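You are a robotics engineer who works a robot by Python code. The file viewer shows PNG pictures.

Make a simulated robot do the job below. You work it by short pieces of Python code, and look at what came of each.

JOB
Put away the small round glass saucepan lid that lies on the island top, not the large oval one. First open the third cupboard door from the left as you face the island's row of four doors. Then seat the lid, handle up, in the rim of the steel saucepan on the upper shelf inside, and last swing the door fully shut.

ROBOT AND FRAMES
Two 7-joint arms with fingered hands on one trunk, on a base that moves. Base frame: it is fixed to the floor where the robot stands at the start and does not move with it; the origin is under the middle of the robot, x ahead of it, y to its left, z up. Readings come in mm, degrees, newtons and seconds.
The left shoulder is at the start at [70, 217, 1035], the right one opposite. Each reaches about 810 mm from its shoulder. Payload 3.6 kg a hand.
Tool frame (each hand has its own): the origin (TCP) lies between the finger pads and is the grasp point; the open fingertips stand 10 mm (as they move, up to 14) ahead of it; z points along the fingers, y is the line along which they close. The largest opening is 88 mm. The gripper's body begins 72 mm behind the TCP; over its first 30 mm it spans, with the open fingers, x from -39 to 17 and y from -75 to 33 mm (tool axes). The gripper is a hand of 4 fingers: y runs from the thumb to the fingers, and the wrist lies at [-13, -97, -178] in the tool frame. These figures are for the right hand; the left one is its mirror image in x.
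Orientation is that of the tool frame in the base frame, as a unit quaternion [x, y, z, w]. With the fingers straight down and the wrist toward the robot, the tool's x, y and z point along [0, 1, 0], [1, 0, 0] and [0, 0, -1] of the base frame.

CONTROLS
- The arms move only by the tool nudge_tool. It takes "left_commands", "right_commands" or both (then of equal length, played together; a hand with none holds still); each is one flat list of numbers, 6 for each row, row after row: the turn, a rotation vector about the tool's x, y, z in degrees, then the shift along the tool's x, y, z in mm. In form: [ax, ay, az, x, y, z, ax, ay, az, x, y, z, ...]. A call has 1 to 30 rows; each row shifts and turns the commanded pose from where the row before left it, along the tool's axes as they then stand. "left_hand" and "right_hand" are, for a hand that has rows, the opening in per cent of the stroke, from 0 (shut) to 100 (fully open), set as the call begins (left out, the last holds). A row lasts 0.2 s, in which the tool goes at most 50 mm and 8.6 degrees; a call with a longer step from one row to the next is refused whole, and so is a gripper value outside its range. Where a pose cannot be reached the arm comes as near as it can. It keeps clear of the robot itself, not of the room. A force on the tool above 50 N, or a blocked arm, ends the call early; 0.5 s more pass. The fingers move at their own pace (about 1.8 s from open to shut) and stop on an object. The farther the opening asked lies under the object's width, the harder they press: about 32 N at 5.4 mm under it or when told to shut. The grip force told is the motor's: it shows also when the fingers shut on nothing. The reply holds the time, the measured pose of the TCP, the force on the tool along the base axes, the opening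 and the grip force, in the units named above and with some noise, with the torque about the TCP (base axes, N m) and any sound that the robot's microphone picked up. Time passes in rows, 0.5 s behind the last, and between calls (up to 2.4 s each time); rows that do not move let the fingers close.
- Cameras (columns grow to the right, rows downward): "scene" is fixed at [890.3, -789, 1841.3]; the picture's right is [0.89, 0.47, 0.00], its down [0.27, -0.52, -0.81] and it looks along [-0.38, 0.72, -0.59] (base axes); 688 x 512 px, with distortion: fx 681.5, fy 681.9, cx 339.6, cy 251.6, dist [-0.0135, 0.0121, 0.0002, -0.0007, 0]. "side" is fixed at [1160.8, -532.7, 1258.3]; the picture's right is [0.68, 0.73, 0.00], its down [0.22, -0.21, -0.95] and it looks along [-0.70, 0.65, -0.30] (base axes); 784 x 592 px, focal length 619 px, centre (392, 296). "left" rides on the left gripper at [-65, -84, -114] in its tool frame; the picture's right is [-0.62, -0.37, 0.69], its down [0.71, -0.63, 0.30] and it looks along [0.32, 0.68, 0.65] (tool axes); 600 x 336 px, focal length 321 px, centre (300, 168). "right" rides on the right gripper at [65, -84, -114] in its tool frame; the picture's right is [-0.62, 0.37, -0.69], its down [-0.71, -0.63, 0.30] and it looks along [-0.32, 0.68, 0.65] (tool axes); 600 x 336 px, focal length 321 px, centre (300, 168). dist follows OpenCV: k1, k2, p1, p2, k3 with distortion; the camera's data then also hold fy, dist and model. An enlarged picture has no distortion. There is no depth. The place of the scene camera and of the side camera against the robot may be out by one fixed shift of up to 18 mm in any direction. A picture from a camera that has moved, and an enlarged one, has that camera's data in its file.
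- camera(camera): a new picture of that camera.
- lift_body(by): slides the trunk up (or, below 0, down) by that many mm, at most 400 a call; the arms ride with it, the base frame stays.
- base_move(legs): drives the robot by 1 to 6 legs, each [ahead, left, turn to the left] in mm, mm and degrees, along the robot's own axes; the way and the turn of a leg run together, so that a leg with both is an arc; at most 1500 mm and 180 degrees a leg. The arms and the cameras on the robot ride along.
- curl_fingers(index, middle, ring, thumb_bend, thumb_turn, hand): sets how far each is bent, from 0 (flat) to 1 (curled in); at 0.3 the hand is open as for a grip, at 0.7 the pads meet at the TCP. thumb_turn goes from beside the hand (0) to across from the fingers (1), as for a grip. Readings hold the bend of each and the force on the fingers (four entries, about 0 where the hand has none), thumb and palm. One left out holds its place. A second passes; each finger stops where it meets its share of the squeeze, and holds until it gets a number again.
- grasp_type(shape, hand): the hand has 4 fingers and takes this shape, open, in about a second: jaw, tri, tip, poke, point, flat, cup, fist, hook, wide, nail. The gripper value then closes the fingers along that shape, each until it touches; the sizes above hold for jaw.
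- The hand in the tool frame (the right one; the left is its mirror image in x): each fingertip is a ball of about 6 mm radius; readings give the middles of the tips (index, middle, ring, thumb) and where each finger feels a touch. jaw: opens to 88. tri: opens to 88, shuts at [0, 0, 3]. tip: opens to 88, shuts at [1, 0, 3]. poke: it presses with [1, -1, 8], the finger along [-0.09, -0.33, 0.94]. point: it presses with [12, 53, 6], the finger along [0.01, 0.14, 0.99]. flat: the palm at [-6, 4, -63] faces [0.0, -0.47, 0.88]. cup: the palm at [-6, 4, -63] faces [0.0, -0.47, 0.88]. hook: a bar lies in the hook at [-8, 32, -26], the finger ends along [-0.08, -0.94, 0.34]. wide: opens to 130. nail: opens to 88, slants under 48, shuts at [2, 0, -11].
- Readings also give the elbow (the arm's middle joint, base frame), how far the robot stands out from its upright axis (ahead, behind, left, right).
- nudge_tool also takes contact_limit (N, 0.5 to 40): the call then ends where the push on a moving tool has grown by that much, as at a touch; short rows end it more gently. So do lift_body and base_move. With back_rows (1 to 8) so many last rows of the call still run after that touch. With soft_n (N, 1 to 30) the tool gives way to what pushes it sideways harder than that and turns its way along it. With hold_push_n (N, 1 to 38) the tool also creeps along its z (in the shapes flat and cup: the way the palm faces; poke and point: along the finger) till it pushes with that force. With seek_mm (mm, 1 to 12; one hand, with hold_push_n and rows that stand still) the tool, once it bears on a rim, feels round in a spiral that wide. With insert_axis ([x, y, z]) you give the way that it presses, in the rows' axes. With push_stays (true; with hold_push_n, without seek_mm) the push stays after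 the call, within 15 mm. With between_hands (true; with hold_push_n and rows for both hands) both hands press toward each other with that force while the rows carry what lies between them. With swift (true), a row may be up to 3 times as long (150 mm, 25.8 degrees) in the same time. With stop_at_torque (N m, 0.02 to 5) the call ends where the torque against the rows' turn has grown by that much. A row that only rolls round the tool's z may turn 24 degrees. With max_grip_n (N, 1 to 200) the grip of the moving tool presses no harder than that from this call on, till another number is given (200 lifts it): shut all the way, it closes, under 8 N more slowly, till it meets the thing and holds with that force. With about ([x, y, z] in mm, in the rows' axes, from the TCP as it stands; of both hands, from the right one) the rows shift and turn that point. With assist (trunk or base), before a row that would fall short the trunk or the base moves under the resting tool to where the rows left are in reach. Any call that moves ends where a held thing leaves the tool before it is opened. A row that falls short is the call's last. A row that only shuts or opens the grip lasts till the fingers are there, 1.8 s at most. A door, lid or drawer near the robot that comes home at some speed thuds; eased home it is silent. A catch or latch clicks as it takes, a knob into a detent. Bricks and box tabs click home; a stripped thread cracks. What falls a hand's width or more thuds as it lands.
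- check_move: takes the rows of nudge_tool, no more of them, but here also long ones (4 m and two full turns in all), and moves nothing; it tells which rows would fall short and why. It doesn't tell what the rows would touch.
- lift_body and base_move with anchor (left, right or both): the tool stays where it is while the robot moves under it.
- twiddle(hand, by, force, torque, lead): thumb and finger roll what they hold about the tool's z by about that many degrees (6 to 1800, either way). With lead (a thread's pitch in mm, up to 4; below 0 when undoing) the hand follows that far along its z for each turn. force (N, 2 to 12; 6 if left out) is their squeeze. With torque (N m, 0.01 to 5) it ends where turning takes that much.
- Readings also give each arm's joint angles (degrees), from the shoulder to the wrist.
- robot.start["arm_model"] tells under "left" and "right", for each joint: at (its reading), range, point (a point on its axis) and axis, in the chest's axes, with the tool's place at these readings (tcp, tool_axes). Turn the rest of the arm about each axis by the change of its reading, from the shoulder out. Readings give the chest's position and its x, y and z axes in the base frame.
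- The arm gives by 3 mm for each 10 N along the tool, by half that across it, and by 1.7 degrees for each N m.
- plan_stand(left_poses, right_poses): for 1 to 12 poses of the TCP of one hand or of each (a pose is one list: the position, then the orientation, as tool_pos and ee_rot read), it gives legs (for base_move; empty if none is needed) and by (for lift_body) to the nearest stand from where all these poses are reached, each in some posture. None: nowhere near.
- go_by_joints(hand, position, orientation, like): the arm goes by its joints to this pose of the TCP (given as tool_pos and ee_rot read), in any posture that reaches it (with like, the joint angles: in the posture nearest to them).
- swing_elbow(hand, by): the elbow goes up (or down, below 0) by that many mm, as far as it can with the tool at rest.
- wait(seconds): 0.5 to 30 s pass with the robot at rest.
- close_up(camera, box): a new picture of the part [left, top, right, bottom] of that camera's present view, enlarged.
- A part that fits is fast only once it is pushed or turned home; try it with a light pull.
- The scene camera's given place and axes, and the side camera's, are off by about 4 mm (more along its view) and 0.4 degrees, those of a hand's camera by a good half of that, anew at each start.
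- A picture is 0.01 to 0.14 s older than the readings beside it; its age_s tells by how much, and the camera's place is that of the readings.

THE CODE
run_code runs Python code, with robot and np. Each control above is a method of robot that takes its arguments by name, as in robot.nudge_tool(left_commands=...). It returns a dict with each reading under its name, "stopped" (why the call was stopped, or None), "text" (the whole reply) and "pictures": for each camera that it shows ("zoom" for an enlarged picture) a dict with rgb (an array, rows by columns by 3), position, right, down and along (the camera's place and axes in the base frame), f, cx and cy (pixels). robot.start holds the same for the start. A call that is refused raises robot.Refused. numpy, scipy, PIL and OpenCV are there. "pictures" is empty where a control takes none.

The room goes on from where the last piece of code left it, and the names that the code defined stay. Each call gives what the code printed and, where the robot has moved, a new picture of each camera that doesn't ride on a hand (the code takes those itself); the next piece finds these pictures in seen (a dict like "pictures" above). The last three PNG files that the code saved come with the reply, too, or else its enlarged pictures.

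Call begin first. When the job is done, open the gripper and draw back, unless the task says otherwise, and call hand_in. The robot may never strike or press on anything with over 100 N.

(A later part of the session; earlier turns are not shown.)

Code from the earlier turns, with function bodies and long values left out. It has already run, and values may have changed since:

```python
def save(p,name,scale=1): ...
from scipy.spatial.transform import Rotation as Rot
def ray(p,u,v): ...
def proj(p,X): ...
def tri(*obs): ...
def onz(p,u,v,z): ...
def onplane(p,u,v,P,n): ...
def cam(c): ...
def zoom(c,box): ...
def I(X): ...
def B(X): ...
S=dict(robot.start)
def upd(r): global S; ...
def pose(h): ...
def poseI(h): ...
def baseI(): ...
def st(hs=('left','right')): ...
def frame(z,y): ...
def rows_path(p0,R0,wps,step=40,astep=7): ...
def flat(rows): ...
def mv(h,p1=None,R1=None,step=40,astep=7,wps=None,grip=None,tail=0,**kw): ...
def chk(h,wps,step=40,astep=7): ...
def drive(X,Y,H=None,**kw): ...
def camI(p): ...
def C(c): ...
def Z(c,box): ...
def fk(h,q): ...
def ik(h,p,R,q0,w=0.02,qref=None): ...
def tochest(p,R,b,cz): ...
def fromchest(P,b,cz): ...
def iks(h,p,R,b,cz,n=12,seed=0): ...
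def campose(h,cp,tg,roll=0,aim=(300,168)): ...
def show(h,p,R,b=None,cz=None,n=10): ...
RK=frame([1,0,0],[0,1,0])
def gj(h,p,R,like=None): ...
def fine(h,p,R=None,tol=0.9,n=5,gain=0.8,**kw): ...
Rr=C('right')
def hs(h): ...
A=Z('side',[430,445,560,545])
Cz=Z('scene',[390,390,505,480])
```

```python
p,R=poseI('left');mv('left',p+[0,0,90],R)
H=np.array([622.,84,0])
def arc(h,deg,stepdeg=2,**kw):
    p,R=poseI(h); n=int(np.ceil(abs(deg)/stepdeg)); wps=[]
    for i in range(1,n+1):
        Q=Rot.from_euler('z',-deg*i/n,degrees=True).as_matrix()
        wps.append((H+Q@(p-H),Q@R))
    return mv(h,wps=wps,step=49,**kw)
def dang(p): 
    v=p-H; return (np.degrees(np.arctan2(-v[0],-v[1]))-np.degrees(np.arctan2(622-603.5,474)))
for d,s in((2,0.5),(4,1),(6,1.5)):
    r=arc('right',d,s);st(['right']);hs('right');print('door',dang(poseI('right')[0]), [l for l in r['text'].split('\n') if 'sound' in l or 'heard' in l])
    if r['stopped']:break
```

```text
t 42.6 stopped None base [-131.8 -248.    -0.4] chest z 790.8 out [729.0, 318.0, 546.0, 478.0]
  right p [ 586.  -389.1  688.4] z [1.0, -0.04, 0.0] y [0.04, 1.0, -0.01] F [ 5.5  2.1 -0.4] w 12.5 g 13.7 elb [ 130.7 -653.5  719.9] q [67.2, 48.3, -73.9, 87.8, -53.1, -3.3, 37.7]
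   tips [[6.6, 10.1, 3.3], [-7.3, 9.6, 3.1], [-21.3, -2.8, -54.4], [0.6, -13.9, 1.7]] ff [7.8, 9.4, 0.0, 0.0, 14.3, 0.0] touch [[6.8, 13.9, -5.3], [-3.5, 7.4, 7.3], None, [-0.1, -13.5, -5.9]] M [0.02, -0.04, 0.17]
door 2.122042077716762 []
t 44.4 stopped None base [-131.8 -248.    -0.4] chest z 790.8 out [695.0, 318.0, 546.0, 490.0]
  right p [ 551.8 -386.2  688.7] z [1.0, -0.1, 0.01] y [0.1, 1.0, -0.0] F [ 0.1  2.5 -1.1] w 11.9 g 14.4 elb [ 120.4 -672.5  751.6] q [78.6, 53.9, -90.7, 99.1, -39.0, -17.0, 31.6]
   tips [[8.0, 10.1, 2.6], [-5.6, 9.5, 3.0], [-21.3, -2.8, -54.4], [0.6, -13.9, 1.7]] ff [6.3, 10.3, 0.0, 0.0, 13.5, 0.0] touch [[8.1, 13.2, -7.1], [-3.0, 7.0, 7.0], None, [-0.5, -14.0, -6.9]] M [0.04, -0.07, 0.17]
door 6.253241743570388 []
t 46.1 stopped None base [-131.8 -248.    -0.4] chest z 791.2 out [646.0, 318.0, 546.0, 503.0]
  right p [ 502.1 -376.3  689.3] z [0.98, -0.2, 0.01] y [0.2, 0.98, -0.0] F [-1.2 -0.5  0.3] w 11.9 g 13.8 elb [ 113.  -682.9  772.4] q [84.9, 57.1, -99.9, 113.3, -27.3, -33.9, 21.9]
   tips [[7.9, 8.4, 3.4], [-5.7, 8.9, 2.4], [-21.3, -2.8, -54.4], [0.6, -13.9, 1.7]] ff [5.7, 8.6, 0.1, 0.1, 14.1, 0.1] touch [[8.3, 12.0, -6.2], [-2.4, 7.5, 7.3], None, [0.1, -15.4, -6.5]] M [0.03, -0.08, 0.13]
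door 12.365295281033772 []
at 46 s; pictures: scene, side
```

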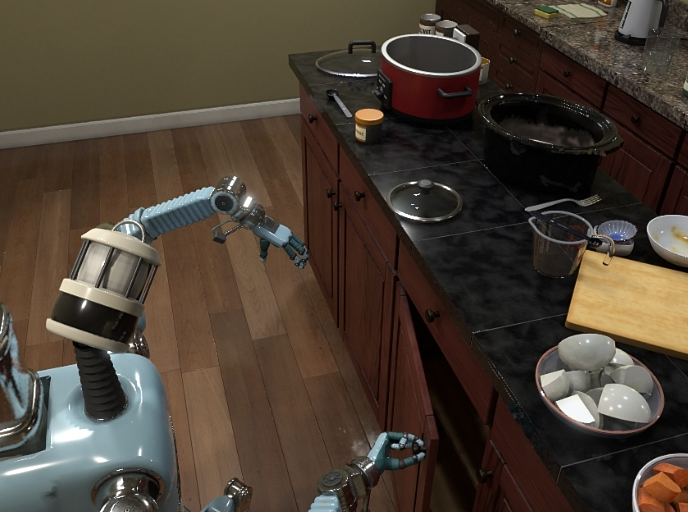

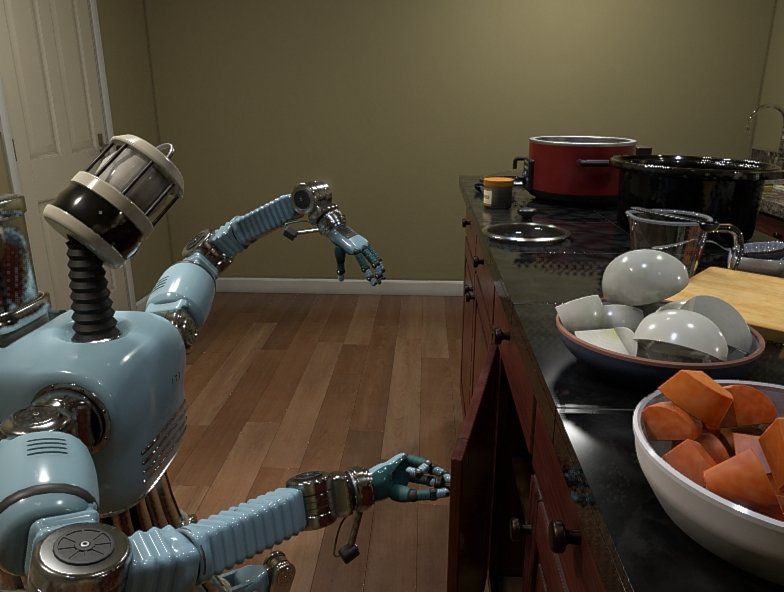

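```python
r=drive(-280,-100,None,anchor='right');st();hs('right')
if not r['stopped']:
  for d,s in((14,2),(14,2)):
    r=arc('right',d,s);st(['right']);hs('right');print('door',dang(poseI('right')[0]))
    if r['stopped']:break
```

```text
t 51.3 stopped None base [-277.2 -102.4   -0.2] chest z 790.8 out [794.0, 326.0, 547.0, 449.0]
  left p [176.2 219.2 881.8] z [0.19, 0.07, -0.98] y [0.79, -0.6, 0.11] F [0.5 0.1 0.3] w 87.7 g 0.1 elb [-197.   371.8  896.5] q [9.0, 109.4, 24.7, 104.8, 120.9, -71.4, -15.1]
  right p [ 500.  -376.4  687.8] z [0.98, -0.2, 0.01] y [0.2, 0.98, -0.0] F [-0.   5.  -0.5] w 12.9 g 14.4 elb [ -12.9 -479.3  668.7] q [53.2, 38.2, -40.5, 65.4, -65.1, 15.6, 29.7]
   tips [[7.1, 9.2, 3.1], [-7.3, 10.1, 4.0], [-21.3, -2.8, -54.4], [0.1, -13.1, 1.0]] ff [6.9, 11.6, 0.0, 0.0, 12.1, 0.0] touch [[6.2, 12.7, -7.1], [-4.4, 6.7, 7.5], None, [0.0, -14.0, -9.3]] M [-0.01, -0.11, 0.21]
t 53.3 stopped None base [-277.1 -102.4   -0.2] chest z 790.8 out [687.0, 326.0, 546.0, 515.0]
  right p [ 392.3 -333.8  687.1] z [0.9, -0.43, 0.01] y [0.43, 0.9, -0.0] F [ 1.3  1.2 -0.3] w 12.3 g 14.0 elb [ -50.7 -550.8  773.5] q [86.4, 60.7, -101.0, 105.6, -24.8, -36.0, 22.6]
   tips [[7.1, 9.2, 3.1], [-7.1, 8.8, 2.3], [-21.3, -2.8, -54.4], [0.1, -13.1, 1.0]] ff [6.3, 12.7, 0.0, 0.0, 12.6, 0.0] touch [[6.1, 12.2, -7.5], [-5.4, 7.3, 6.9], None, [-0.2, -13.9, -7.5]] M [-0.01, -0.05, 0.13]
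door 26.56791477808491
t 55.1 stopped None base [-277.1 -102.4   -0.2] chest z 794.2 out [596.0, 326.0, 548.0, 484.0]
  right p [ 298.7 -266.2  688.1] z [0.77, -0.64, 0.01] y [0.64, 0.77, -0.0] F [-1.7 -1.4  0.4] w 11.8 g 14.0 elb [ -15.6 -520.   769.3] q [85.1, 51.6, -102.8, 123.8, -15.3, -76.4, 12.0]
   tips [[6.8, 8.6, 3.1], [-7.1, 8.8, 2.3], [-21.3, -2.8, -54.4], [0.1, -13.1, 1.0]] ff [6.5, 28.4, 0.0, 0.0, 21.1, 0.0] touch [[6.4, 13.6, -8.3], [-5.2, 7.0, 8.8], None, [1.6, -14.7, -2.3]] M [-0.07, -0.11, 0.02]
door 40.47144446811024
at 55 s; pictures: scene, side
```

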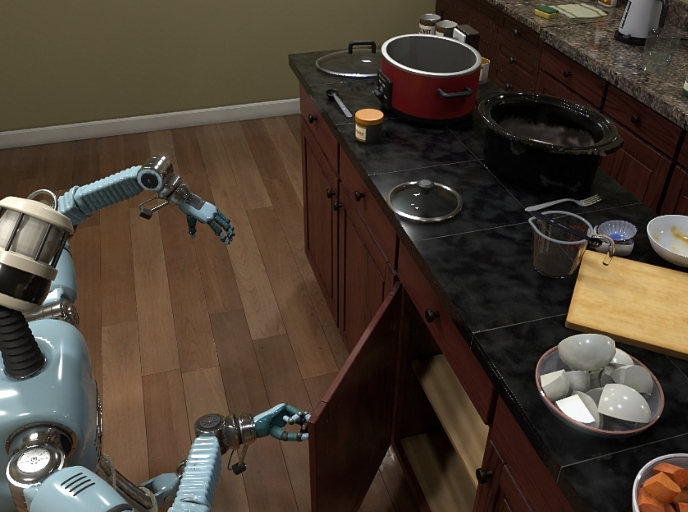

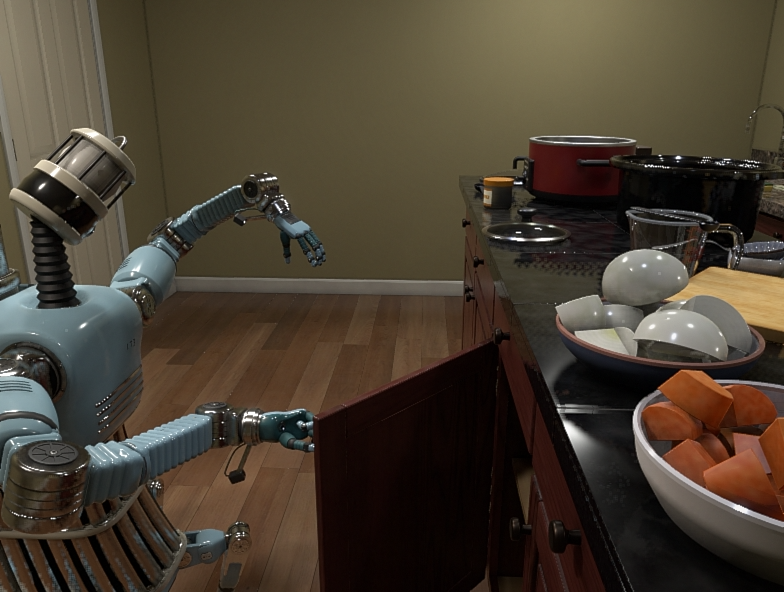

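```python
r=drive(-380,190,-25,anchor='right');st();hs('right')
if not r['stopped']:
  for d,s in((14,2),(14,2)):
    r=arc('right',d,s);st(['right']);hs('right');print('door',dang(poseI('right')[0]))
    if r['stopped']:break
```

```text
t 68.2 stopped None base [-375.9  194.4  -25. ] chest z 795.9 out [824.0, 331.0, 547.0, 384.0]
  left p [164.9 293.4 883.7] z [0.19, -0.01, -0.98] y [0.47, -0.87, 0.11] F [-0.8  0.6 -0.2] w 87.7 g 0.1 elb [-109.9  587.8  897.9] q [9.2, 108.3, 24.3, 105.5, 120.0, -71.3, -14.6]
  right p [ 296.1 -268.7  687. ] z [0.77, -0.64, 0.02] y [0.64, 0.77, -0.01] F [-2.9 -3.   0.3] w 11.8 g 14.0 elb [-224.9 -238.3  745.7] q [79.2, 27.5, -89.1, 58.4, -50.4, -12.8, 44.2]
   tips [[8.1, 8.9, 3.4], [-7.5, 11.8, 4.1], [-21.3, -2.8, -54.4], [1.8, -10.2, 1.0]] ff [7.4, 12.1, 0.0, 0.0, 12.8, 0.0] touch [[6.6, 13.1, -7.0], [-6.4, 9.1, 8.0], None, [1.0, -11.5, -8.0]] M [-0.14, -0.1, 0.2]
t 70.1 stopped None base [-375.9  194.4  -25. ] chest z 791.0 out [719.0, 331.0, 546.0, 410.0]
  right p [ 220.7 -179.8  685.8] z [0.59, -0.8, 0.02] y [0.81, 0.59, -0.01] F [-3.3 -2.   0.8] w 13.2 g 14.1 elb [-231.2 -251.5  780. ] q [89.6, 31.5, -104.9, 91.8, -12.9, -53.8, 18.2]
   tips [[6.6, 10.7, 2.4], [-7.4, 10.7, 4.1], [-21.3, -2.8, -54.4], [1.2, -9.6, 0.0]] ff [3.9, 13.7, 0.1, 0.1, 14.9, 0.0] touch [[5.4, 14.4, -7.7], [-6.7, 9.2, 8.0], None, [-0.3, -11.1, -8.7]] M [-0.09, -0.01, 0.28]
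door 54.44554363152306
t 71.9 stopped None base [-375.9  194.4  -25. ] chest z 784.9 out [632.0, 331.0, 545.0, 373.0]
  right p [168.8 -73.7 687.6] z [0.39, -0.92, 0.01] y [0.92, 0.39, -0.01] F [-4.  -0.1  0.2] w 10.9 g 13.5 elb [-184.9 -197.5  772.9] q [88.8, 16.2, -103.1, 98.2, -3.9, -87.8, 12.0]
   tips [[8.0, 10.2, 4.2], [-7.4, 10.7, 4.1], [-21.3, -2.8, -54.4], [1.0, -9.9, 1.0]] ff [4.5, 13.5, 0.0, 0.0, 13.7, 0.0] touch [[6.0, 14.1, -7.3], [-6.9, 8.7, 8.4], None, [-0.4, -11.6, -9.7]] M [-0.04, -0.03, 0.2]
door 68.5743541077769
at 72 s; pictures: scene, side
```

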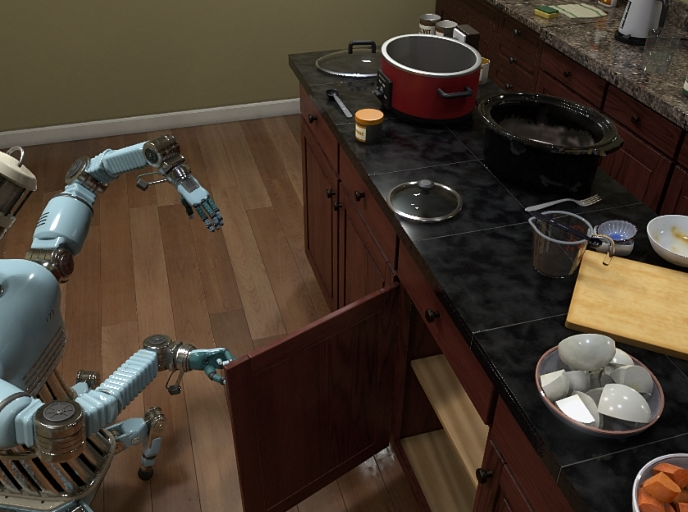

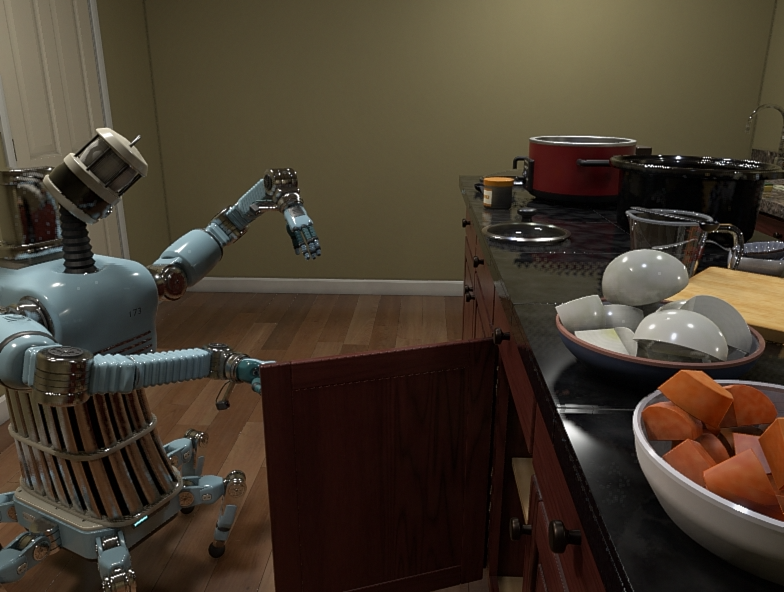

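```python
H=np.array([616.,84,0])
def dang(p): 
    v=p-H; return (np.degrees(np.arctan2(-v[0],-v[1]))-np.degrees(np.arctan2(616-603.5,474)))
r=drive(-330,530,-50,anchor='right');st();hs('right')
if not r['stopped']:
  for d,s,kw in((14,2,{}),(5,1,dict(contact_limit=6)),(5,1,dict(contact_limit=6))):
    r=arc('right',d,s,**kw);st(['right']);hs('right');print('door',dang(poseI('right')[0]))
    if r['stopped']:break
```

```text
t 86.5 stopped None base [-336.4  527.7  -49.3] chest z 782.4 out [802.0, 335.0, 544.0, 372.0]
  left p [203.1 394.8 882.9] z [0.17, -0.09, -0.98] y [0.06, -0.99, 0.11] F [-0.7  0.3 -0.3] w 87.7 g 0.0 elb [ 75.8 775.3 891.4] q [7.9, 110.3, 26.2, 103.2, 122.1, -72.3, -15.4]
  right p [168.7 -74.9 687.2] z [0.38, -0.92, 0.02] y [0.93, 0.38, -0.01] F [-4.1 -1.6  0.1] w 11.7 g 14.2 elb [-300.8  105.9  763.5] q [87.7, 12.0, -102.8, 58.0, -19.0, -29.6, 25.8]
   tips [[8.0, 9.8, 3.1], [-7.0, 10.6, 4.0], [-21.3, -2.8, -54.4], [1.7, -11.3, 1.5]] ff [8.2, 19.1, 0.0, 0.0, 13.0, 0.0] touch [[6.8, 15.6, -7.8], [-5.6, 8.8, 8.9], None, [0.2, -12.5, -8.5]] M [-0.16, 0.01, 0.21]
t 88.3 stopped None base [-336.4  527.7  -49.3] chest z 788.7 out [703.0, 335.0, 546.0, 372.0]
  right p [143.   38.1 686.4] z [0.15, -0.99, 0.02] y [0.99, 0.15, -0.02] F [-2.5  0.  -1.1] w 11.9 g 14.4 elb [-282.4  119.9  770.6] q [88.0, 7.5, -103.0, 77.5, -5.7, -65.8, 13.5]
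   tips [[8.0, 9.8, 3.1], [-7.9, 10.7, 4.4], [-21.3, -2.8, -54.4], [0.8, -10.3, 1.8]] ff [5.2, 17.4, 0.0, 0.0, 14.2, 0.0] touch [[6.8, 15.3, -7.3], [-7.2, 9.3, 9.5], None, [1.3, -11.0, -9.5]] M [-0.11, 0.05, 0.24]
door 82.94693498479548
t 90.4 stopped None base [-336.4  527.7  -49.3] chest z 788.8 out [671.0, 335.0, 546.0, 372.0]
  right p [142.3  82.2 687.1] z [0.06, -1.0, 0.02] y [1.0, 0.06, -0.01] F [-5.5  1.   0.9] w 11.9 g 13.9 elb [-262.7  137.4  766.3] q [86.5, 1.4, -101.5, 77.1, -4.4, -76.3, 11.3]
   tips [[8.3, 10.3, 3.2], [-7.9, 10.7, 4.4], [-21.3, -2.8, -54.4], [0.7, -9.9, 0.1]] ff [4.3, 19.8, 0.0, 0.0, 15.5, 0.0] touch [[6.8, 14.9, -8.3], [-7.3, 9.2, 9.6], None, [1.2, -11.8, -8.6]] M [-0.13, 0.03, 0.26]
door 88.27383888108199
t 92.5 stopped None base [-336.4  527.7  -49.3] chest z 790.1 out [642.0, 335.0, 546.0, 372.0]
  right p [143.7 121.6 686.9] z [-0.02, -1.0, 0.02] y [1.0, -0.02, -0.01] F [-3.9  0.4 -0.5] w 11.9 g 14.2 elb [-238.6  164.6  741.4] q [80.1, -5.6, -95.3, 73.2, -9.6, -84.5, 5.7]
   tips [[7.4, 10.8, 3.3], [-7.0, 11.0, 4.3], [-21.3, -2.8, -54.4], [0.7, -9.9, 0.1]] ff [7.8, 20.9, 0.0, 0.0, 13.9, 0.0] touch [[7.1, 15.6, -8.1], [-6.4, 9.1, 8.9], None, [1.1, -11.7, -8.5]] M [-0.15, 0.02, 0.2]
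door 93.03605493363773
at 93 s; pictures: scene, side
```

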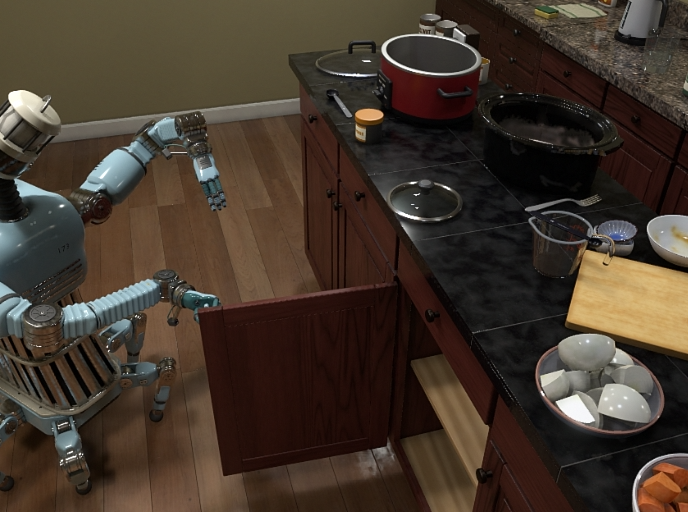

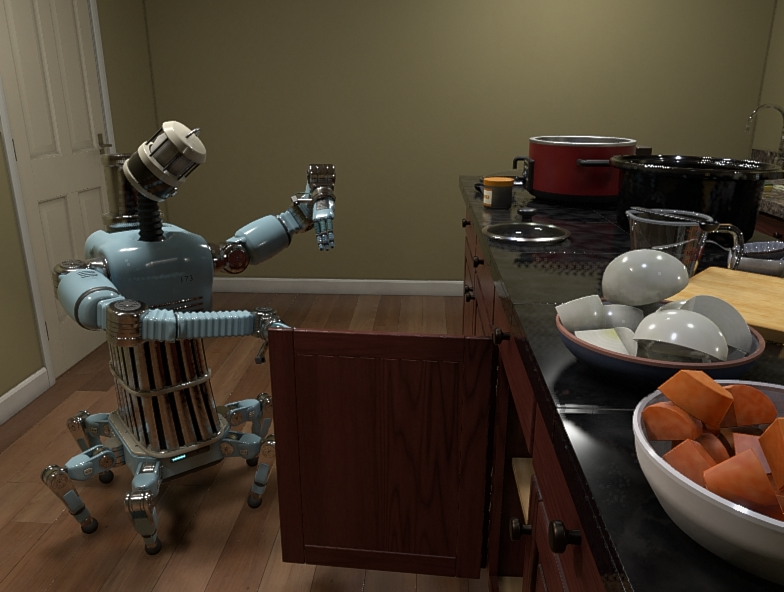

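```python
r=arc('right',4,1,contact_limit=5);st(['right']);print('door',dang(poseI('right')[0]))
p,R=poseI('right')
mv('right',p+[1.5,0,0],R,tail=2);st(['right'])
KNOB_OPEN=poseI('right'); BASE_OPEN=baseI(); Q_OPEN=S['right_joint angles']
r=upd(robot.nudge_tool(right_commands=[0]*6,right_hand=65));st(['right']);hs('right')
Rr=C('right');save(Rr,'a.png',1.5)
r=upd(robot.nudge_tool(right_commands=[0,0,0,0,0,-10]*5));st(['right'])
Rr2=C('right');save(Rr2,'b.png',1.5)
```

```text
t 93.8 stopped None base [-336.4  527.7  -49.3] chest z 790.3 out [629.0, 335.0, 547.0, 372.0]
  right p [145.2 142.7 688.2] z [-0.07, -1.0, 0.02] y [1.0, -0.07, -0.02] F [-3.6  1.1 -0.9] w 11.9 g 14.0 elb [-231.1  188.3  730.9] q [77.0, -10.1, -92.5, 69.7, -12.8, -87.7, 3.0]
door 95.59127861195928
t 94.5 stopped None base [-336.4  527.7  -49.3] chest z 790.3 out [629.0, 335.0, 547.0, 372.0]
  right p [145.2 142.7 688.2] z [-0.07, -1.0, 0.02] y [1.0, -0.07, -0.02] F [-4.3 -0.1 -1.2] w 11.9 g 13.6 elb [-231.1  188.3  730.9] q [77.0, -10.1, -92.5, 69.7, -12.8, -87.7, 3.0]
t 97.2 stopped None base [-336.4  527.7  -49.3] chest z 790.4 out [641.0, 335.0, 547.0, 372.0]
  right p [145.2 143.4 687.9] z [-0.06, -1.0, 0.03] y [1.0, -0.06, -0.02] F [ 0.1 -0.9  1. ] w 55.8 g 0.0 elb [-231.4  186.9  729.6] q [77.0, -9.8, -92.6, 70.1, -12.9, -87.5, 3.1]
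   tips [[7.9, 34.5, 2.9], [-7.2, 33.7, 3.1], [-21.0, -6.6, -47.5], [-0.4, -34.9, 2.3]] ff [0.0, 0.1, 0.1, 0.0, 0.1, 0.0] touch [[8.2, 12.7, 3.6], [-6.1, 9.8, 9.2], None, [1.7, -11.1, -9.9]] M [0.01, -0.02, 0.01]
t 97.4 stopped None base [-336.4  527.7  -49.3] chest z 790.4 out [641.0, 335.0, 547.0, 372.0]
  right p [145.2 143.4 687.8] z [-0.06, -1.0, 0.03] y [1.0, -0.06, -0.02] F [ 0.8 -0.5  0.4] w 55.8 g 0.0 elb [-231.4  186.9  729.6] q [77.0, -9.8, -92.6, 70.1, -12.9, -87.5, 3.1]
at 97 s; pictures: scene, side, a.png, b.png
```

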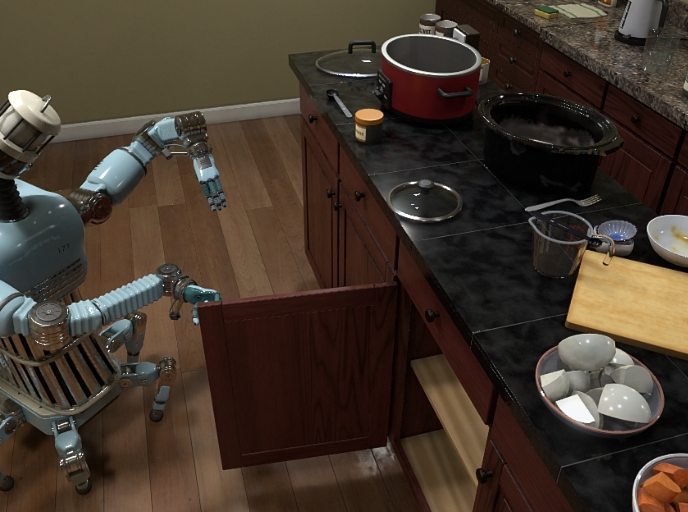

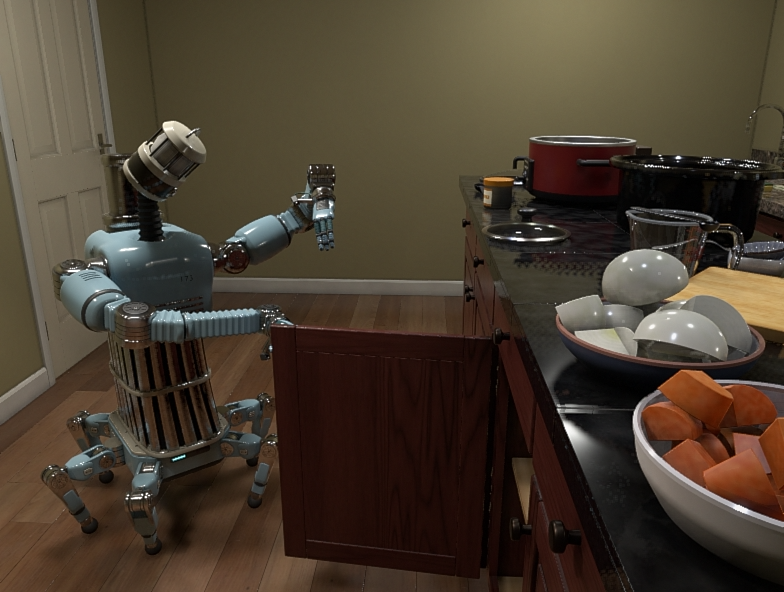

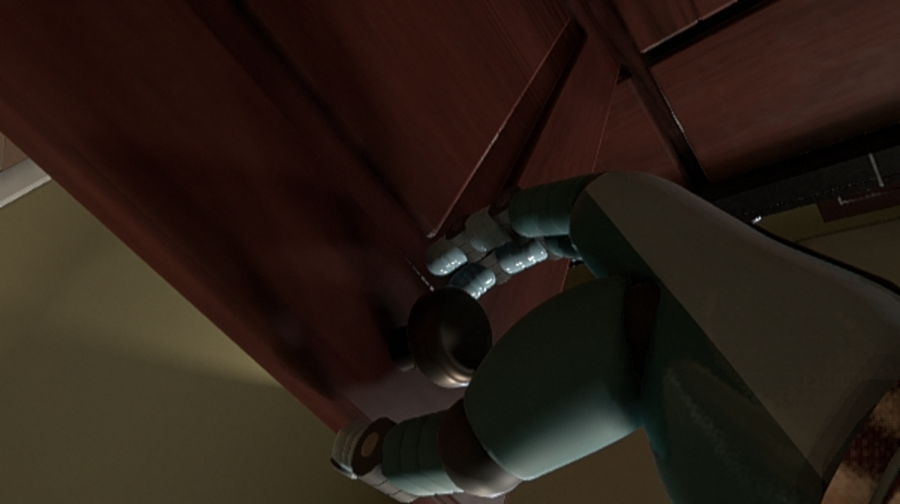

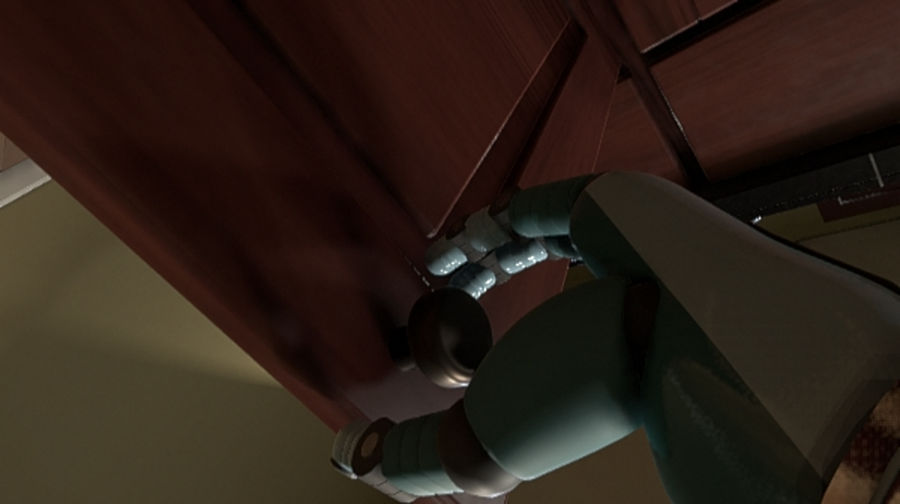

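```python
print(r['text']); print([k for k in r])
```

```text
clock: 97.4
left_tool_pos: [-129.6, 426.0, 883.0]
left_ee_rot: [0.908, 0.407, 0.095, 0.016]
left_wrist_force: [-0.4, 0.3, 0.0]
left_moment: [-0.01, 0.03, -0.03]
left_gripper_width: 87.7
left_grip_force: 0.0
left_shape: jaw
left_bend: [0.3, 0.3, 0.3, 0.3, 0.97]
left_finger forces: [0.0, 0.0, 0.0, 0.1, 0.0, 0.0]
left_fingertips: [[-5.0, 49.1, 2.2], [9.1, 50.6, 2.5], [23.1, 50.1, 0.3], [0.1, -50.3, 1.6]]
left_joint angles: [8.5, 108.9, 25.3, 104.5, 120.8, -71.9, -15.0]
left_elbow: [-481.6, 612.0, 894.1]
right_tool_pos: [4.4, 204.0, 687.8]
right_ee_rot: [0.285, 0.636, -0.304, 0.649]
right_wrist_force: [0.9, 0.2, 0.4]
right_moment: [0.01, -0.03, 0.02]
right_gripper_width: 55.8
right_grip_force: 0.0
right_shape: tri
right_bend: [0.44, 0.44, 0.95, 0.45, 0.99]
right_finger forces: [0.0, 0.0, 0.0, 0.1, 0.1, 0.0]
right_fingertips: [[7.9, 34.5, 2.9], [-7.2, 33.7, 3.1], [-21.0, -6.6, -47.5], [-0.4, -34.9, 2.3]]
right_joint angles: [77.0, -9.8, -92.6, 70.1, -12.9, -87.5, 3.1]
right_elbow: [-296.2, -27.0, 729.6]
right hand out of reach, approached as far as the arm can: row 1 (row 1: the arm would meet the robot's body; short by 9.0 mm and 1.0 degrees)
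right joints allow a turn about the tool's z of: [10.0, -10.0]
trunk travel left (down, up): [-281.0, 659.0]
robot x, y, heading: [-608.9, 144.5, -5.2]
stands out: [641.0, 335.0, 547.0, 372.0]
chest position: [-609.8, 146.8, 790.4]
chest axes: [[0.9954, -0.0961, 0.0], [0.0961, 0.9954, 0.0], [0.0, 0.0, 1.0]]
['stopped', 'text', 'clock', 'left_tool_pos', 'left_ee_rot', 'left_wrist_force', 'left_moment', 'left_gripper_width', 'left_grip_force', 'left_shape', 'left_bend', 'left_finger forces', 'left_fingertips', 'left_joint angles', 'left_elbow', 'right_tool_pos', 'right_ee_rot', 'right_wrist_force', 'right_moment', 'right_gripper_width', 'right_grip_force', 'right_shape', 'right_bend', 'right_finger forces', 'right_fingertips', 'right_joint angles', 'right_elbow', 'right hand out of reach, approached as far as the arm can', "right joints allow a turn about the tool's z of", 'trunk travel left (down, up)', 'robot x, y, heading', 'stands out', 'chest position', 'chest axes', 'pictures']
at 97 s; pictures: none, as the robot has not moved
```

```python
_upd=upd
def upd(r):
    global S
    for k in list(S):
        if k.endswith('_touch'): S.pop(k)
    known=('stopped','text','clock','trunk travel left (down, up)','robot x, y, heading','stands out','chest position','chest axes','pictures')
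    for k,v in r.items():
        if k!='pictures': S[k]=v
        if k not in known and not k.startswith(('left_','right_')) and 'joints allow' not in k: print('  !!',k,':',v)
    return r
b=baseI()
drive(b[0]+5,b[1]+90);st(['right'])
drive(-600,b[1]+90,0);st()
```

```text
t 99.5 stopped None base [-331.4  619.3  -50. ] chest z 791.0 out [641.0, 319.0, 547.0, 373.0]
  right p [151.4 236.9 687.2] z [-0.06, -1.0, 0.03] y [1.0, -0.06, -0.02] F [ 0.1  0.6 -0.2] w 55.8 g 0.0 elb [-221.7  280.2  728.2] q [77.0, -9.8, -92.6, 70.1, -12.9, -87.5, 3.0]
t 108.6 stopped None base [-601.7  619.9    0.2] chest z 789.9 out [641.0, 318.0, 547.0, 372.0]
  left p [-151.6  945.6  882.3] z [0.18, 0.07, -0.98] y [0.8, -0.59, 0.11] F [-0.4  0.3  0.6] w 87.7 g 0.0 elb [-522.2 1095.   891.9] q [8.6, 108.8, 25.3, 104.6, 120.7, -71.9, -14.9]
  right p [  4.2 738.9 686.2] z [0.73, -0.69, 0.03] y [0.69, 0.73, -0.02] F [ 0.3 -0.4  0. ] w 55.8 g 0.0 elb [-270.2  479.3  729.2] q [76.9, -9.8, -92.6, 70.1, -13.0, -87.5, 3.0]
at 109 s; pictures: scene, side
```

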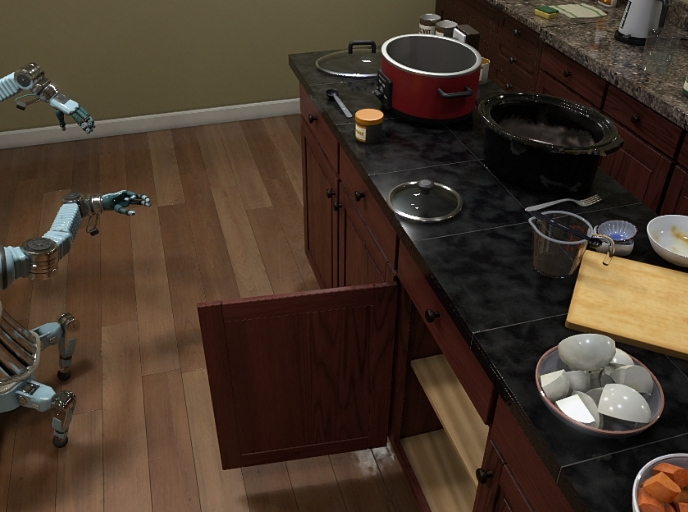

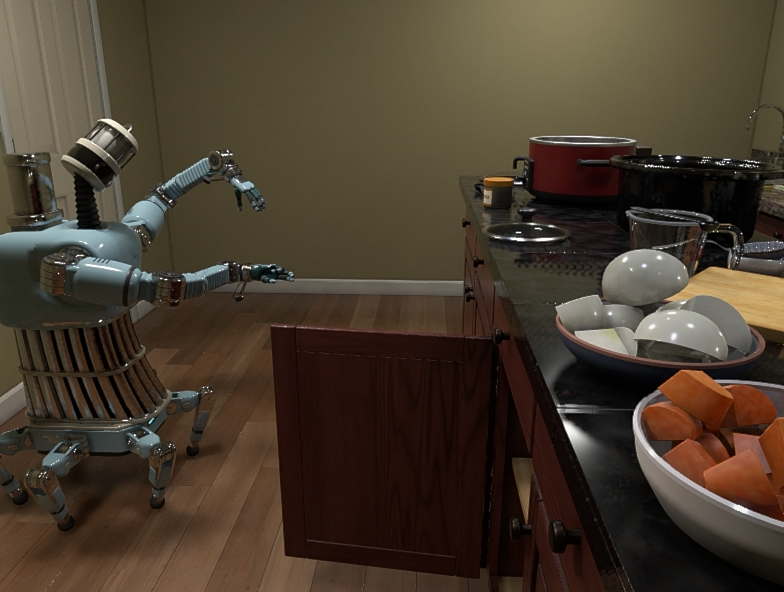

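```python
drive(-600,-430,0);drive(-200,-430,0);st()
for roll in(0,-30,-60,-90,-120,30,180):
    p,R=campose('right',np.array([300,-420,660.]),[800,-170,500],roll,aim=(200,110))
    print(roll,p,'z',R[:,2].round(2).tolist(),'y',R[:,1].round(2).tolist()); show('right',p,R,n=6)
```

```text
t 128.2 stopped None base [-203.3 -431.5   -0.6] chest z 791.1 out [641.0, 330.0, 547.0, 373.0]
  left p [ 256.1 -114.1  882.4] z [0.18, 0.06, -0.98] y [0.79, -0.6, 0.11] F [-0.1  0.3 -0.3] w 87.7 g 0.0 elb [-112.1   36.5  892.6] q [8.5, 108.8, 25.3, 104.6, 120.7, -71.9, -15.0]
  right p [ 407.2 -323.4  687.1] z [0.72, -0.7, 0.03] y [0.7, 0.72, -0.02] F [-0.3 -0.4  0. ] w 55.8 g 0.0 elb [ 131.2 -577.   725.9] q [76.9, -9.7, -92.5, 70.1, -13.0, -87.4, 3.0]
0 [ 423.4 -397.7  568.3] z [0.34, 0.7, -0.62] y [0.93, -0.17, 0.32]
   q [ 28.8  12.8 -36.1  92.8  14.3 -37.3  62. ] margin 36 elb [  16.3 -695.7  562.2]
   q [ 22.1   1.3 -24.3  92.8  15.5 -40.3  44.1] margin 24 elb [  -6.9 -645.2  544. ]
   q [ 110.6   12.7 -144.    92.8  -14.3  -37.2 -164.3] margin 3 elb [ 128.7 -696.5  865.5]
-30 [ 439.7 -415.   592.3] z [0.42, 0.43, -0.8] y [0.84, 0.16, 0.52]
   q [ 49.8  26.7 -57.9  92.6  16.  -37.9  58.8] margin 50 elb [  70.8 -754.3  636.1]
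   q [ 32.3   9.9 -32.3  92.6  16.2 -43.7  28.3] margin 33 elb [  31.9 -683.4  571. ]
-60 [ 451.1 -417.5  624.1] z [0.56, 0.13, -0.82] y [0.67, 0.51, 0.54]
   q [ 44.8  16.6 -44.4  92.3  15.9 -46.6  14.9] margin 40 elb [  69.6 -711.2  613. ]
   q [  68.4   29.4  -75.    92.1 -161.    40.  -135.3] margin 3 elb [ 103.2 -763.6  704.3]
-90 [ 454.5 -404.3  655.1] z [0.73, -0.11, -0.67] y [0.46, 0.81, 0.37]
   q [ 50.1  13.8 -48.2  91.9  12.3 -51.1  -8.8] margin 37 elb [  86.6 -697.   629.9]
   q [  94.3   25.4 -102.3   91.9 -160.6   40.  -137.9] margin 3 elb [ 125.6 -745.3  804.4]
-120 [ 448.9 -379.2  677. ] z [0.88, -0.24, -0.4] y [0.29, 0.96, 0.05]
   q [ 56.   12.4 -56.4  91.5   8.  -53.7 -28. ] margin 35 elb [ 101.6 -687.6  650.2]
   q [ 109.7   14.8 -118.7   91.6 -159.7   41.3 -147.6] margin 4 elb [ 126.9 -698.3  870.5]
30 [ 406.4 -370.1  558.4] z [0.34, 0.88, -0.34] y [0.93, -0.37, -0.02]
   q [ 23.7   9.9 -37.1  92.8   7.7 -33.2  93.7] margin 33 elb [  -3.8 -681.1  547.7]
   q [  92.1   22.5 -123.7   92.8  -14.8  -39.  -158.7] margin 13 elb [ 129.1 -735.9  784.5]
180 [ 419.  -321.1  674.2] z [0.98, -0.05, 0.2] y [0.17, 0.72, -0.67]
   q [ 61.7  10.3 -73.4  91.4  -2.5 -54.9 -66.5] margin 33 elb [ 112.5 -674.   666.8]
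at 128 s; pictures: scene, side
```

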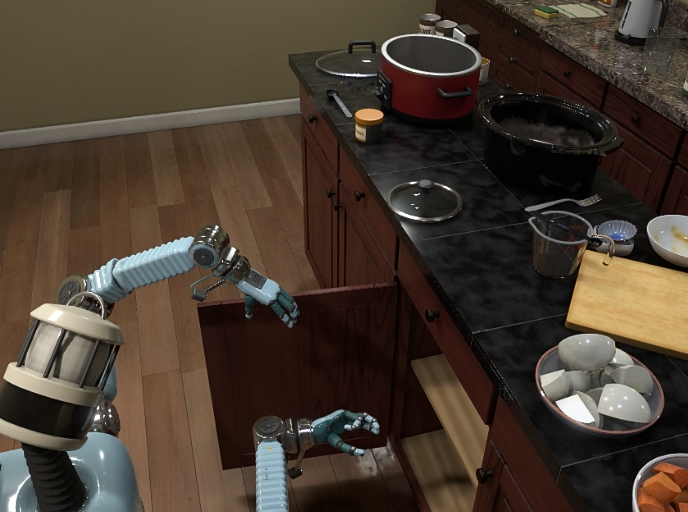

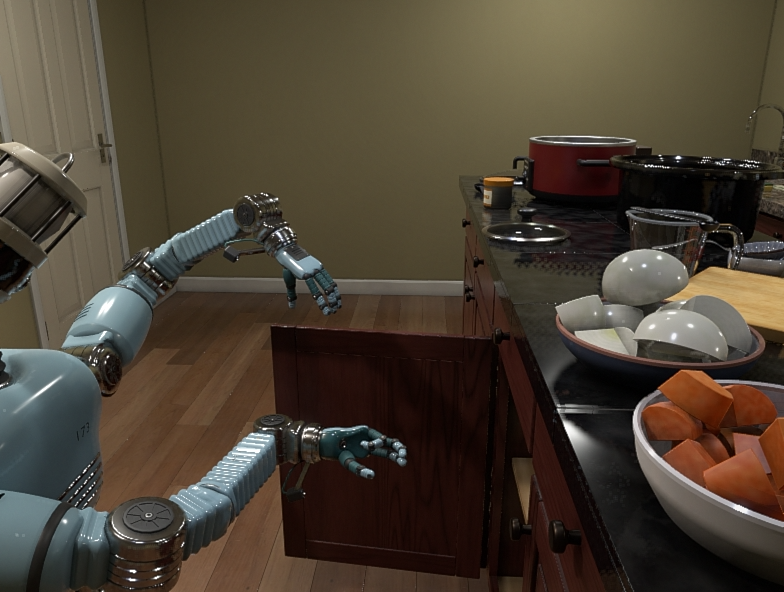

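```python
p,R=campose('right',np.array([300,-420,660.]),[800,-170,500],0,aim=(200,110))
chk('right',[(p,R)])
mv('right',p,R,grip=100);st(['right'])
def bright(p,name,scale=1.5,g=0.65):
    q=dict(p);q['rgb']=(255*(p['rgb']/255.)**g).astype(np.uint8);save(q,name,scale)
V1=C('right');bright(V1,'a.png',2)
```

```text
every row is in reach
right fingertips at the last pose, as now bent (base frame): [[603.0, 35.0, 584.0], [611.0, 28.0, 572.0], [599.0, -36.0, 581.0], [553.0, -6.0, 556.0]]
t 132.5 stopped None base [-203.4 -431.6   -0.5] chest z 791.1 out [683.0, 330.0, 546.0, 377.0]
  right p [ 424.6 -397.8  568.1] z [0.34, 0.7, -0.62] y [0.94, -0.17, 0.31] F [0.8 0.  0.4] w 87.7 g 0.0 elb [  43.4 -735.5  591.4] q [36.7, 21.4, -48.3, 93.4, 11.0, -35.6, 79.9]
at 133 s; pictures: scene, side, a.png
```

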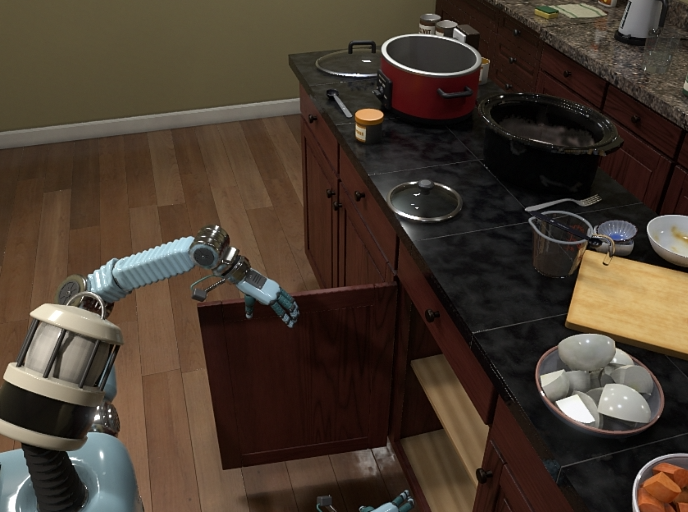

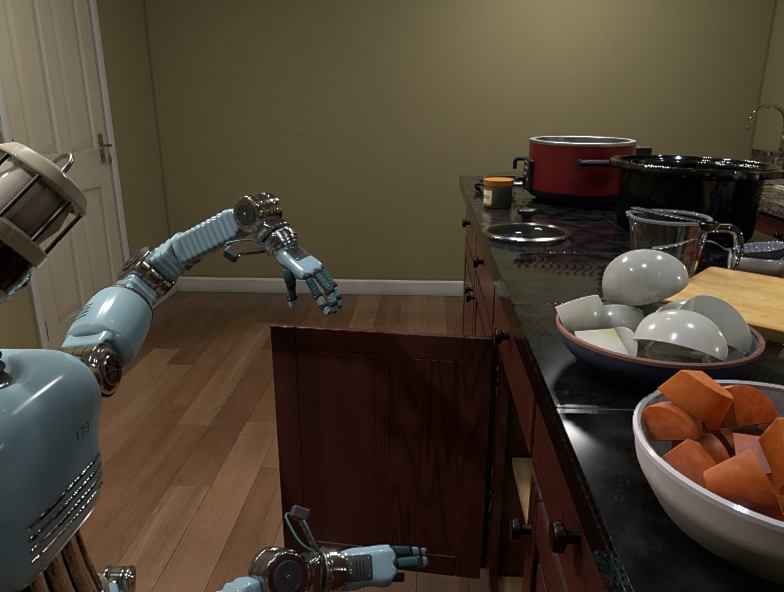

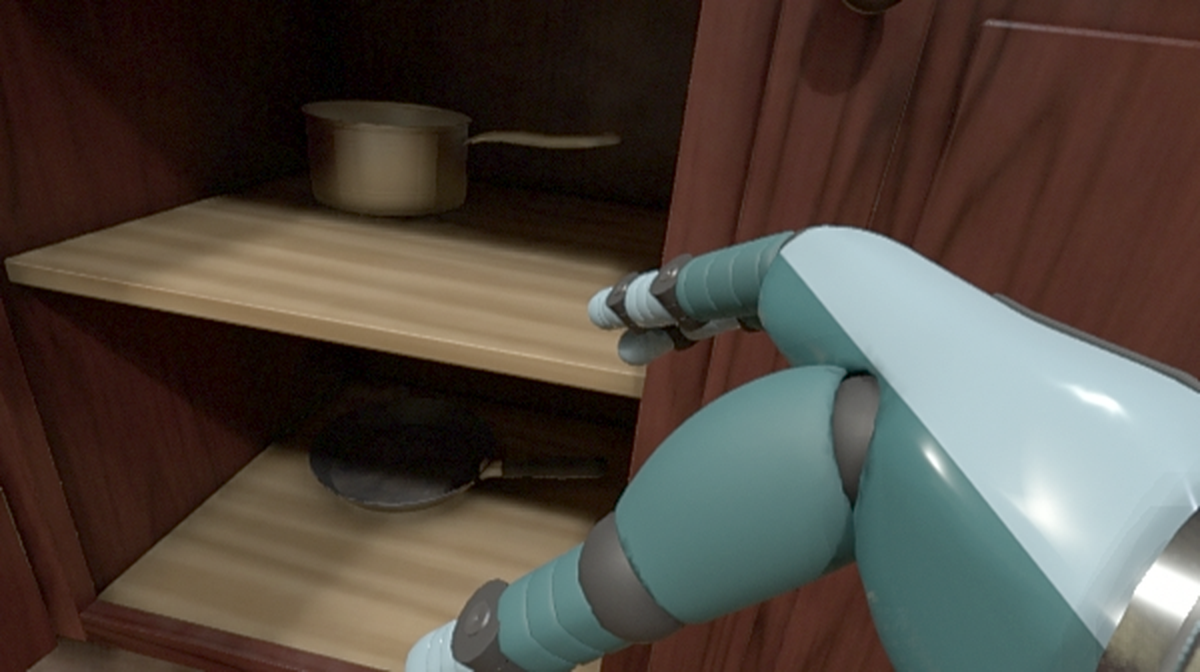

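```python
Z1=Z('right',[135,30,255,120]);bright(Z1,'a.png',1.5)
drive(-100,-300,0)
p,R=campose('right',np.array([420,-170,730.]),[950,-120,540],0,aim=(200,110))
chk('right',[(p,R)])
mv('right',p,R);st()
V2=C('right');bright(V2,'b.png',2)
```

```text
every row is in reach
right fingertips at the last pose, as now bent (base frame): [[563.0, 252.0, 648.0], [570.0, 243.0, 637.0], [521.0, 185.0, 646.0], [473.0, 224.0, 617.0]]
t 136.9 stopped None base [ -93.9 -297.2    0.3] chest z 789.2 out [688.0, 319.0, 546.0, 372.0]
  left p [354.3  24.6 883.2] z [0.18, 0.07, -0.98] y [0.8, -0.59, 0.11] F [ 0.1 -0.4 -0.4] w 87.7 g 0.0 elb [-17.4 176.4 894.9] q [8.5, 108.9, 25.3, 104.5, 120.7, -71.9, -15.0]
  right p [ 538.5 -195.1  631.5] z [0.53, 0.53, -0.66] y [0.83, -0.5, 0.27] F [0.4 0.4 0.6] w 87.7 g 0.0 elb [ 177.  -490.9  602. ] q [43.4, -0.5, -48.9, 86.6, -15.4, -65.6, 97.2]
at 137 s; pictures: scene, side, a.png, b.png
```

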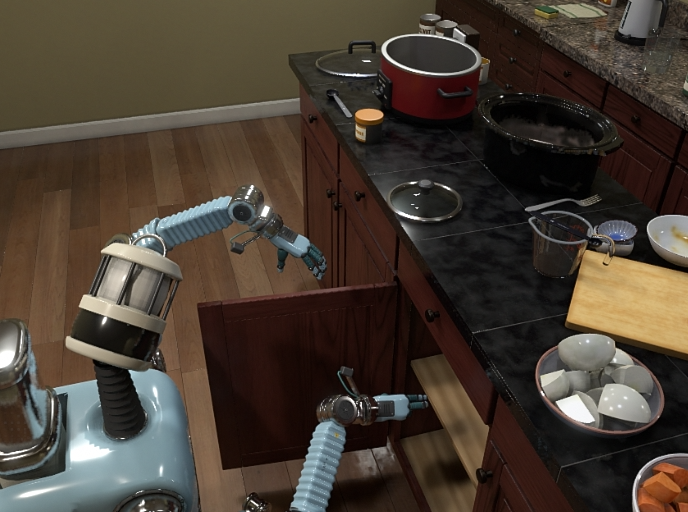

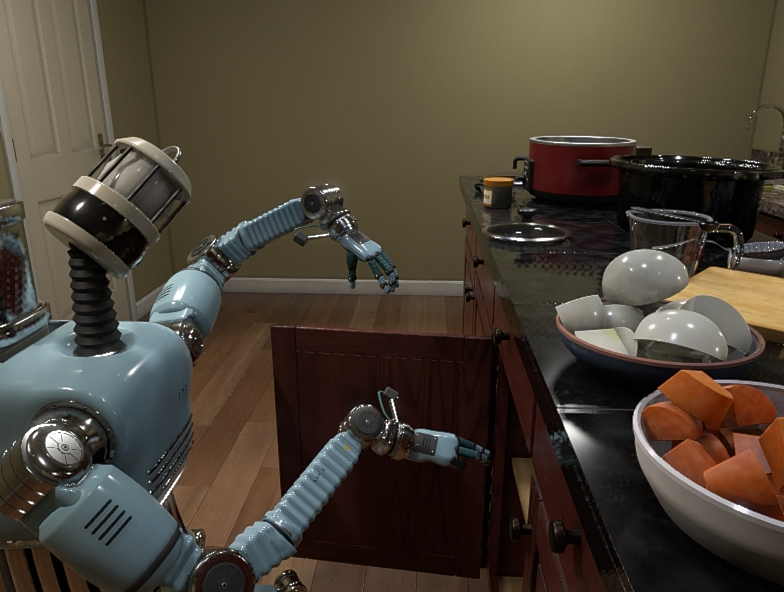

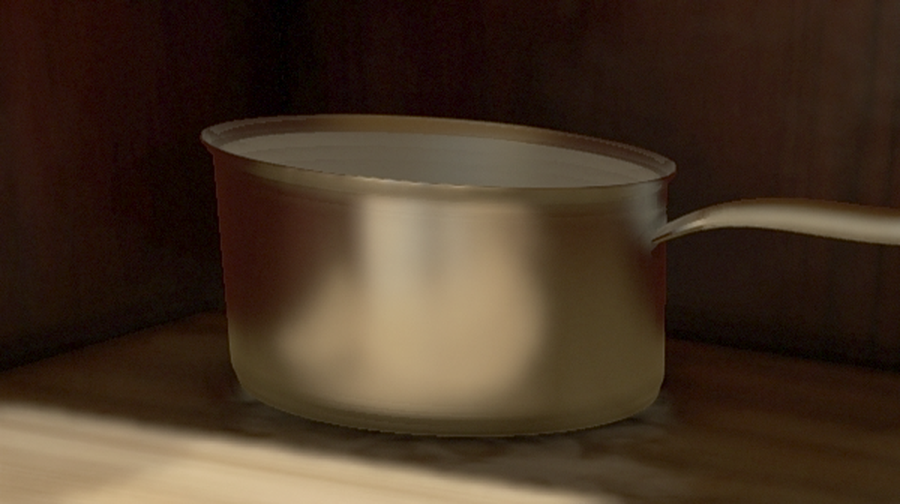

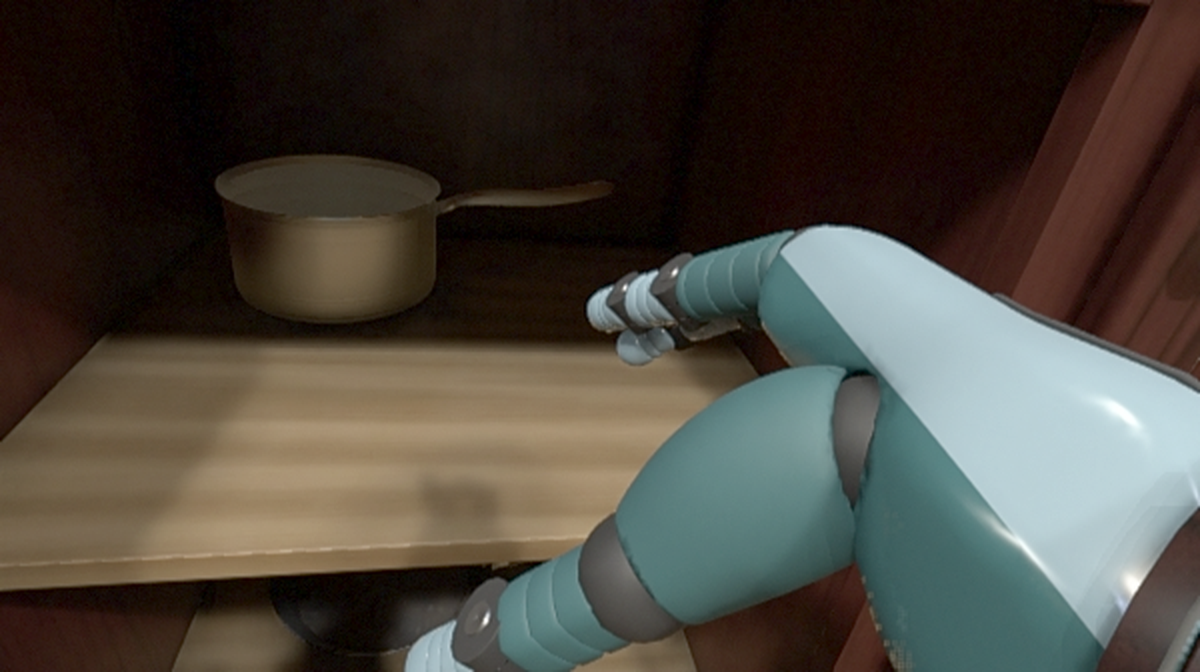

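```python
Z2=Z('right',[95,60,235,170]);bright(Z2,'a.png',1.5)
print('handle tip',tri((V1,620/2,139/2),(V2,612/2,187/2)))
print('rim centre approx',tri((V1,387/2,113/2),(V2,328/2,185/2)))
print('shelf FL',tri((V1,5/2,262/2),(camI(seen['scene']),411,361)))
Sc=Z('scene',[380,270,510,512]);bright(Sc,'b.png',1.5)
p,R=campose('right',np.array([400,-200,600.]),[800,-170,720],0,aim=(200,110))
chk('right',[(p,R)])
```

```text
handle tip (array([1037.2, -319.7,  553.9]), array([1., 1.]))
rim centre approx (array([996.2, -62. , 551.9]), array([1.1, 1.1]))
shelf FL (array([675.3,  84.4, 456.8]), array([0.2, 0.2]))
every row is in reach
right fingertips at the last pose, as now bent (base frame): [[582.0, 227.0, 625.0], [593.0, 224.0, 615.0], [550.0, 173.0, 577.0], [514.0, 226.0, 553.0]]
at 137 s; pictures: scene, side, a.png, b.png
```

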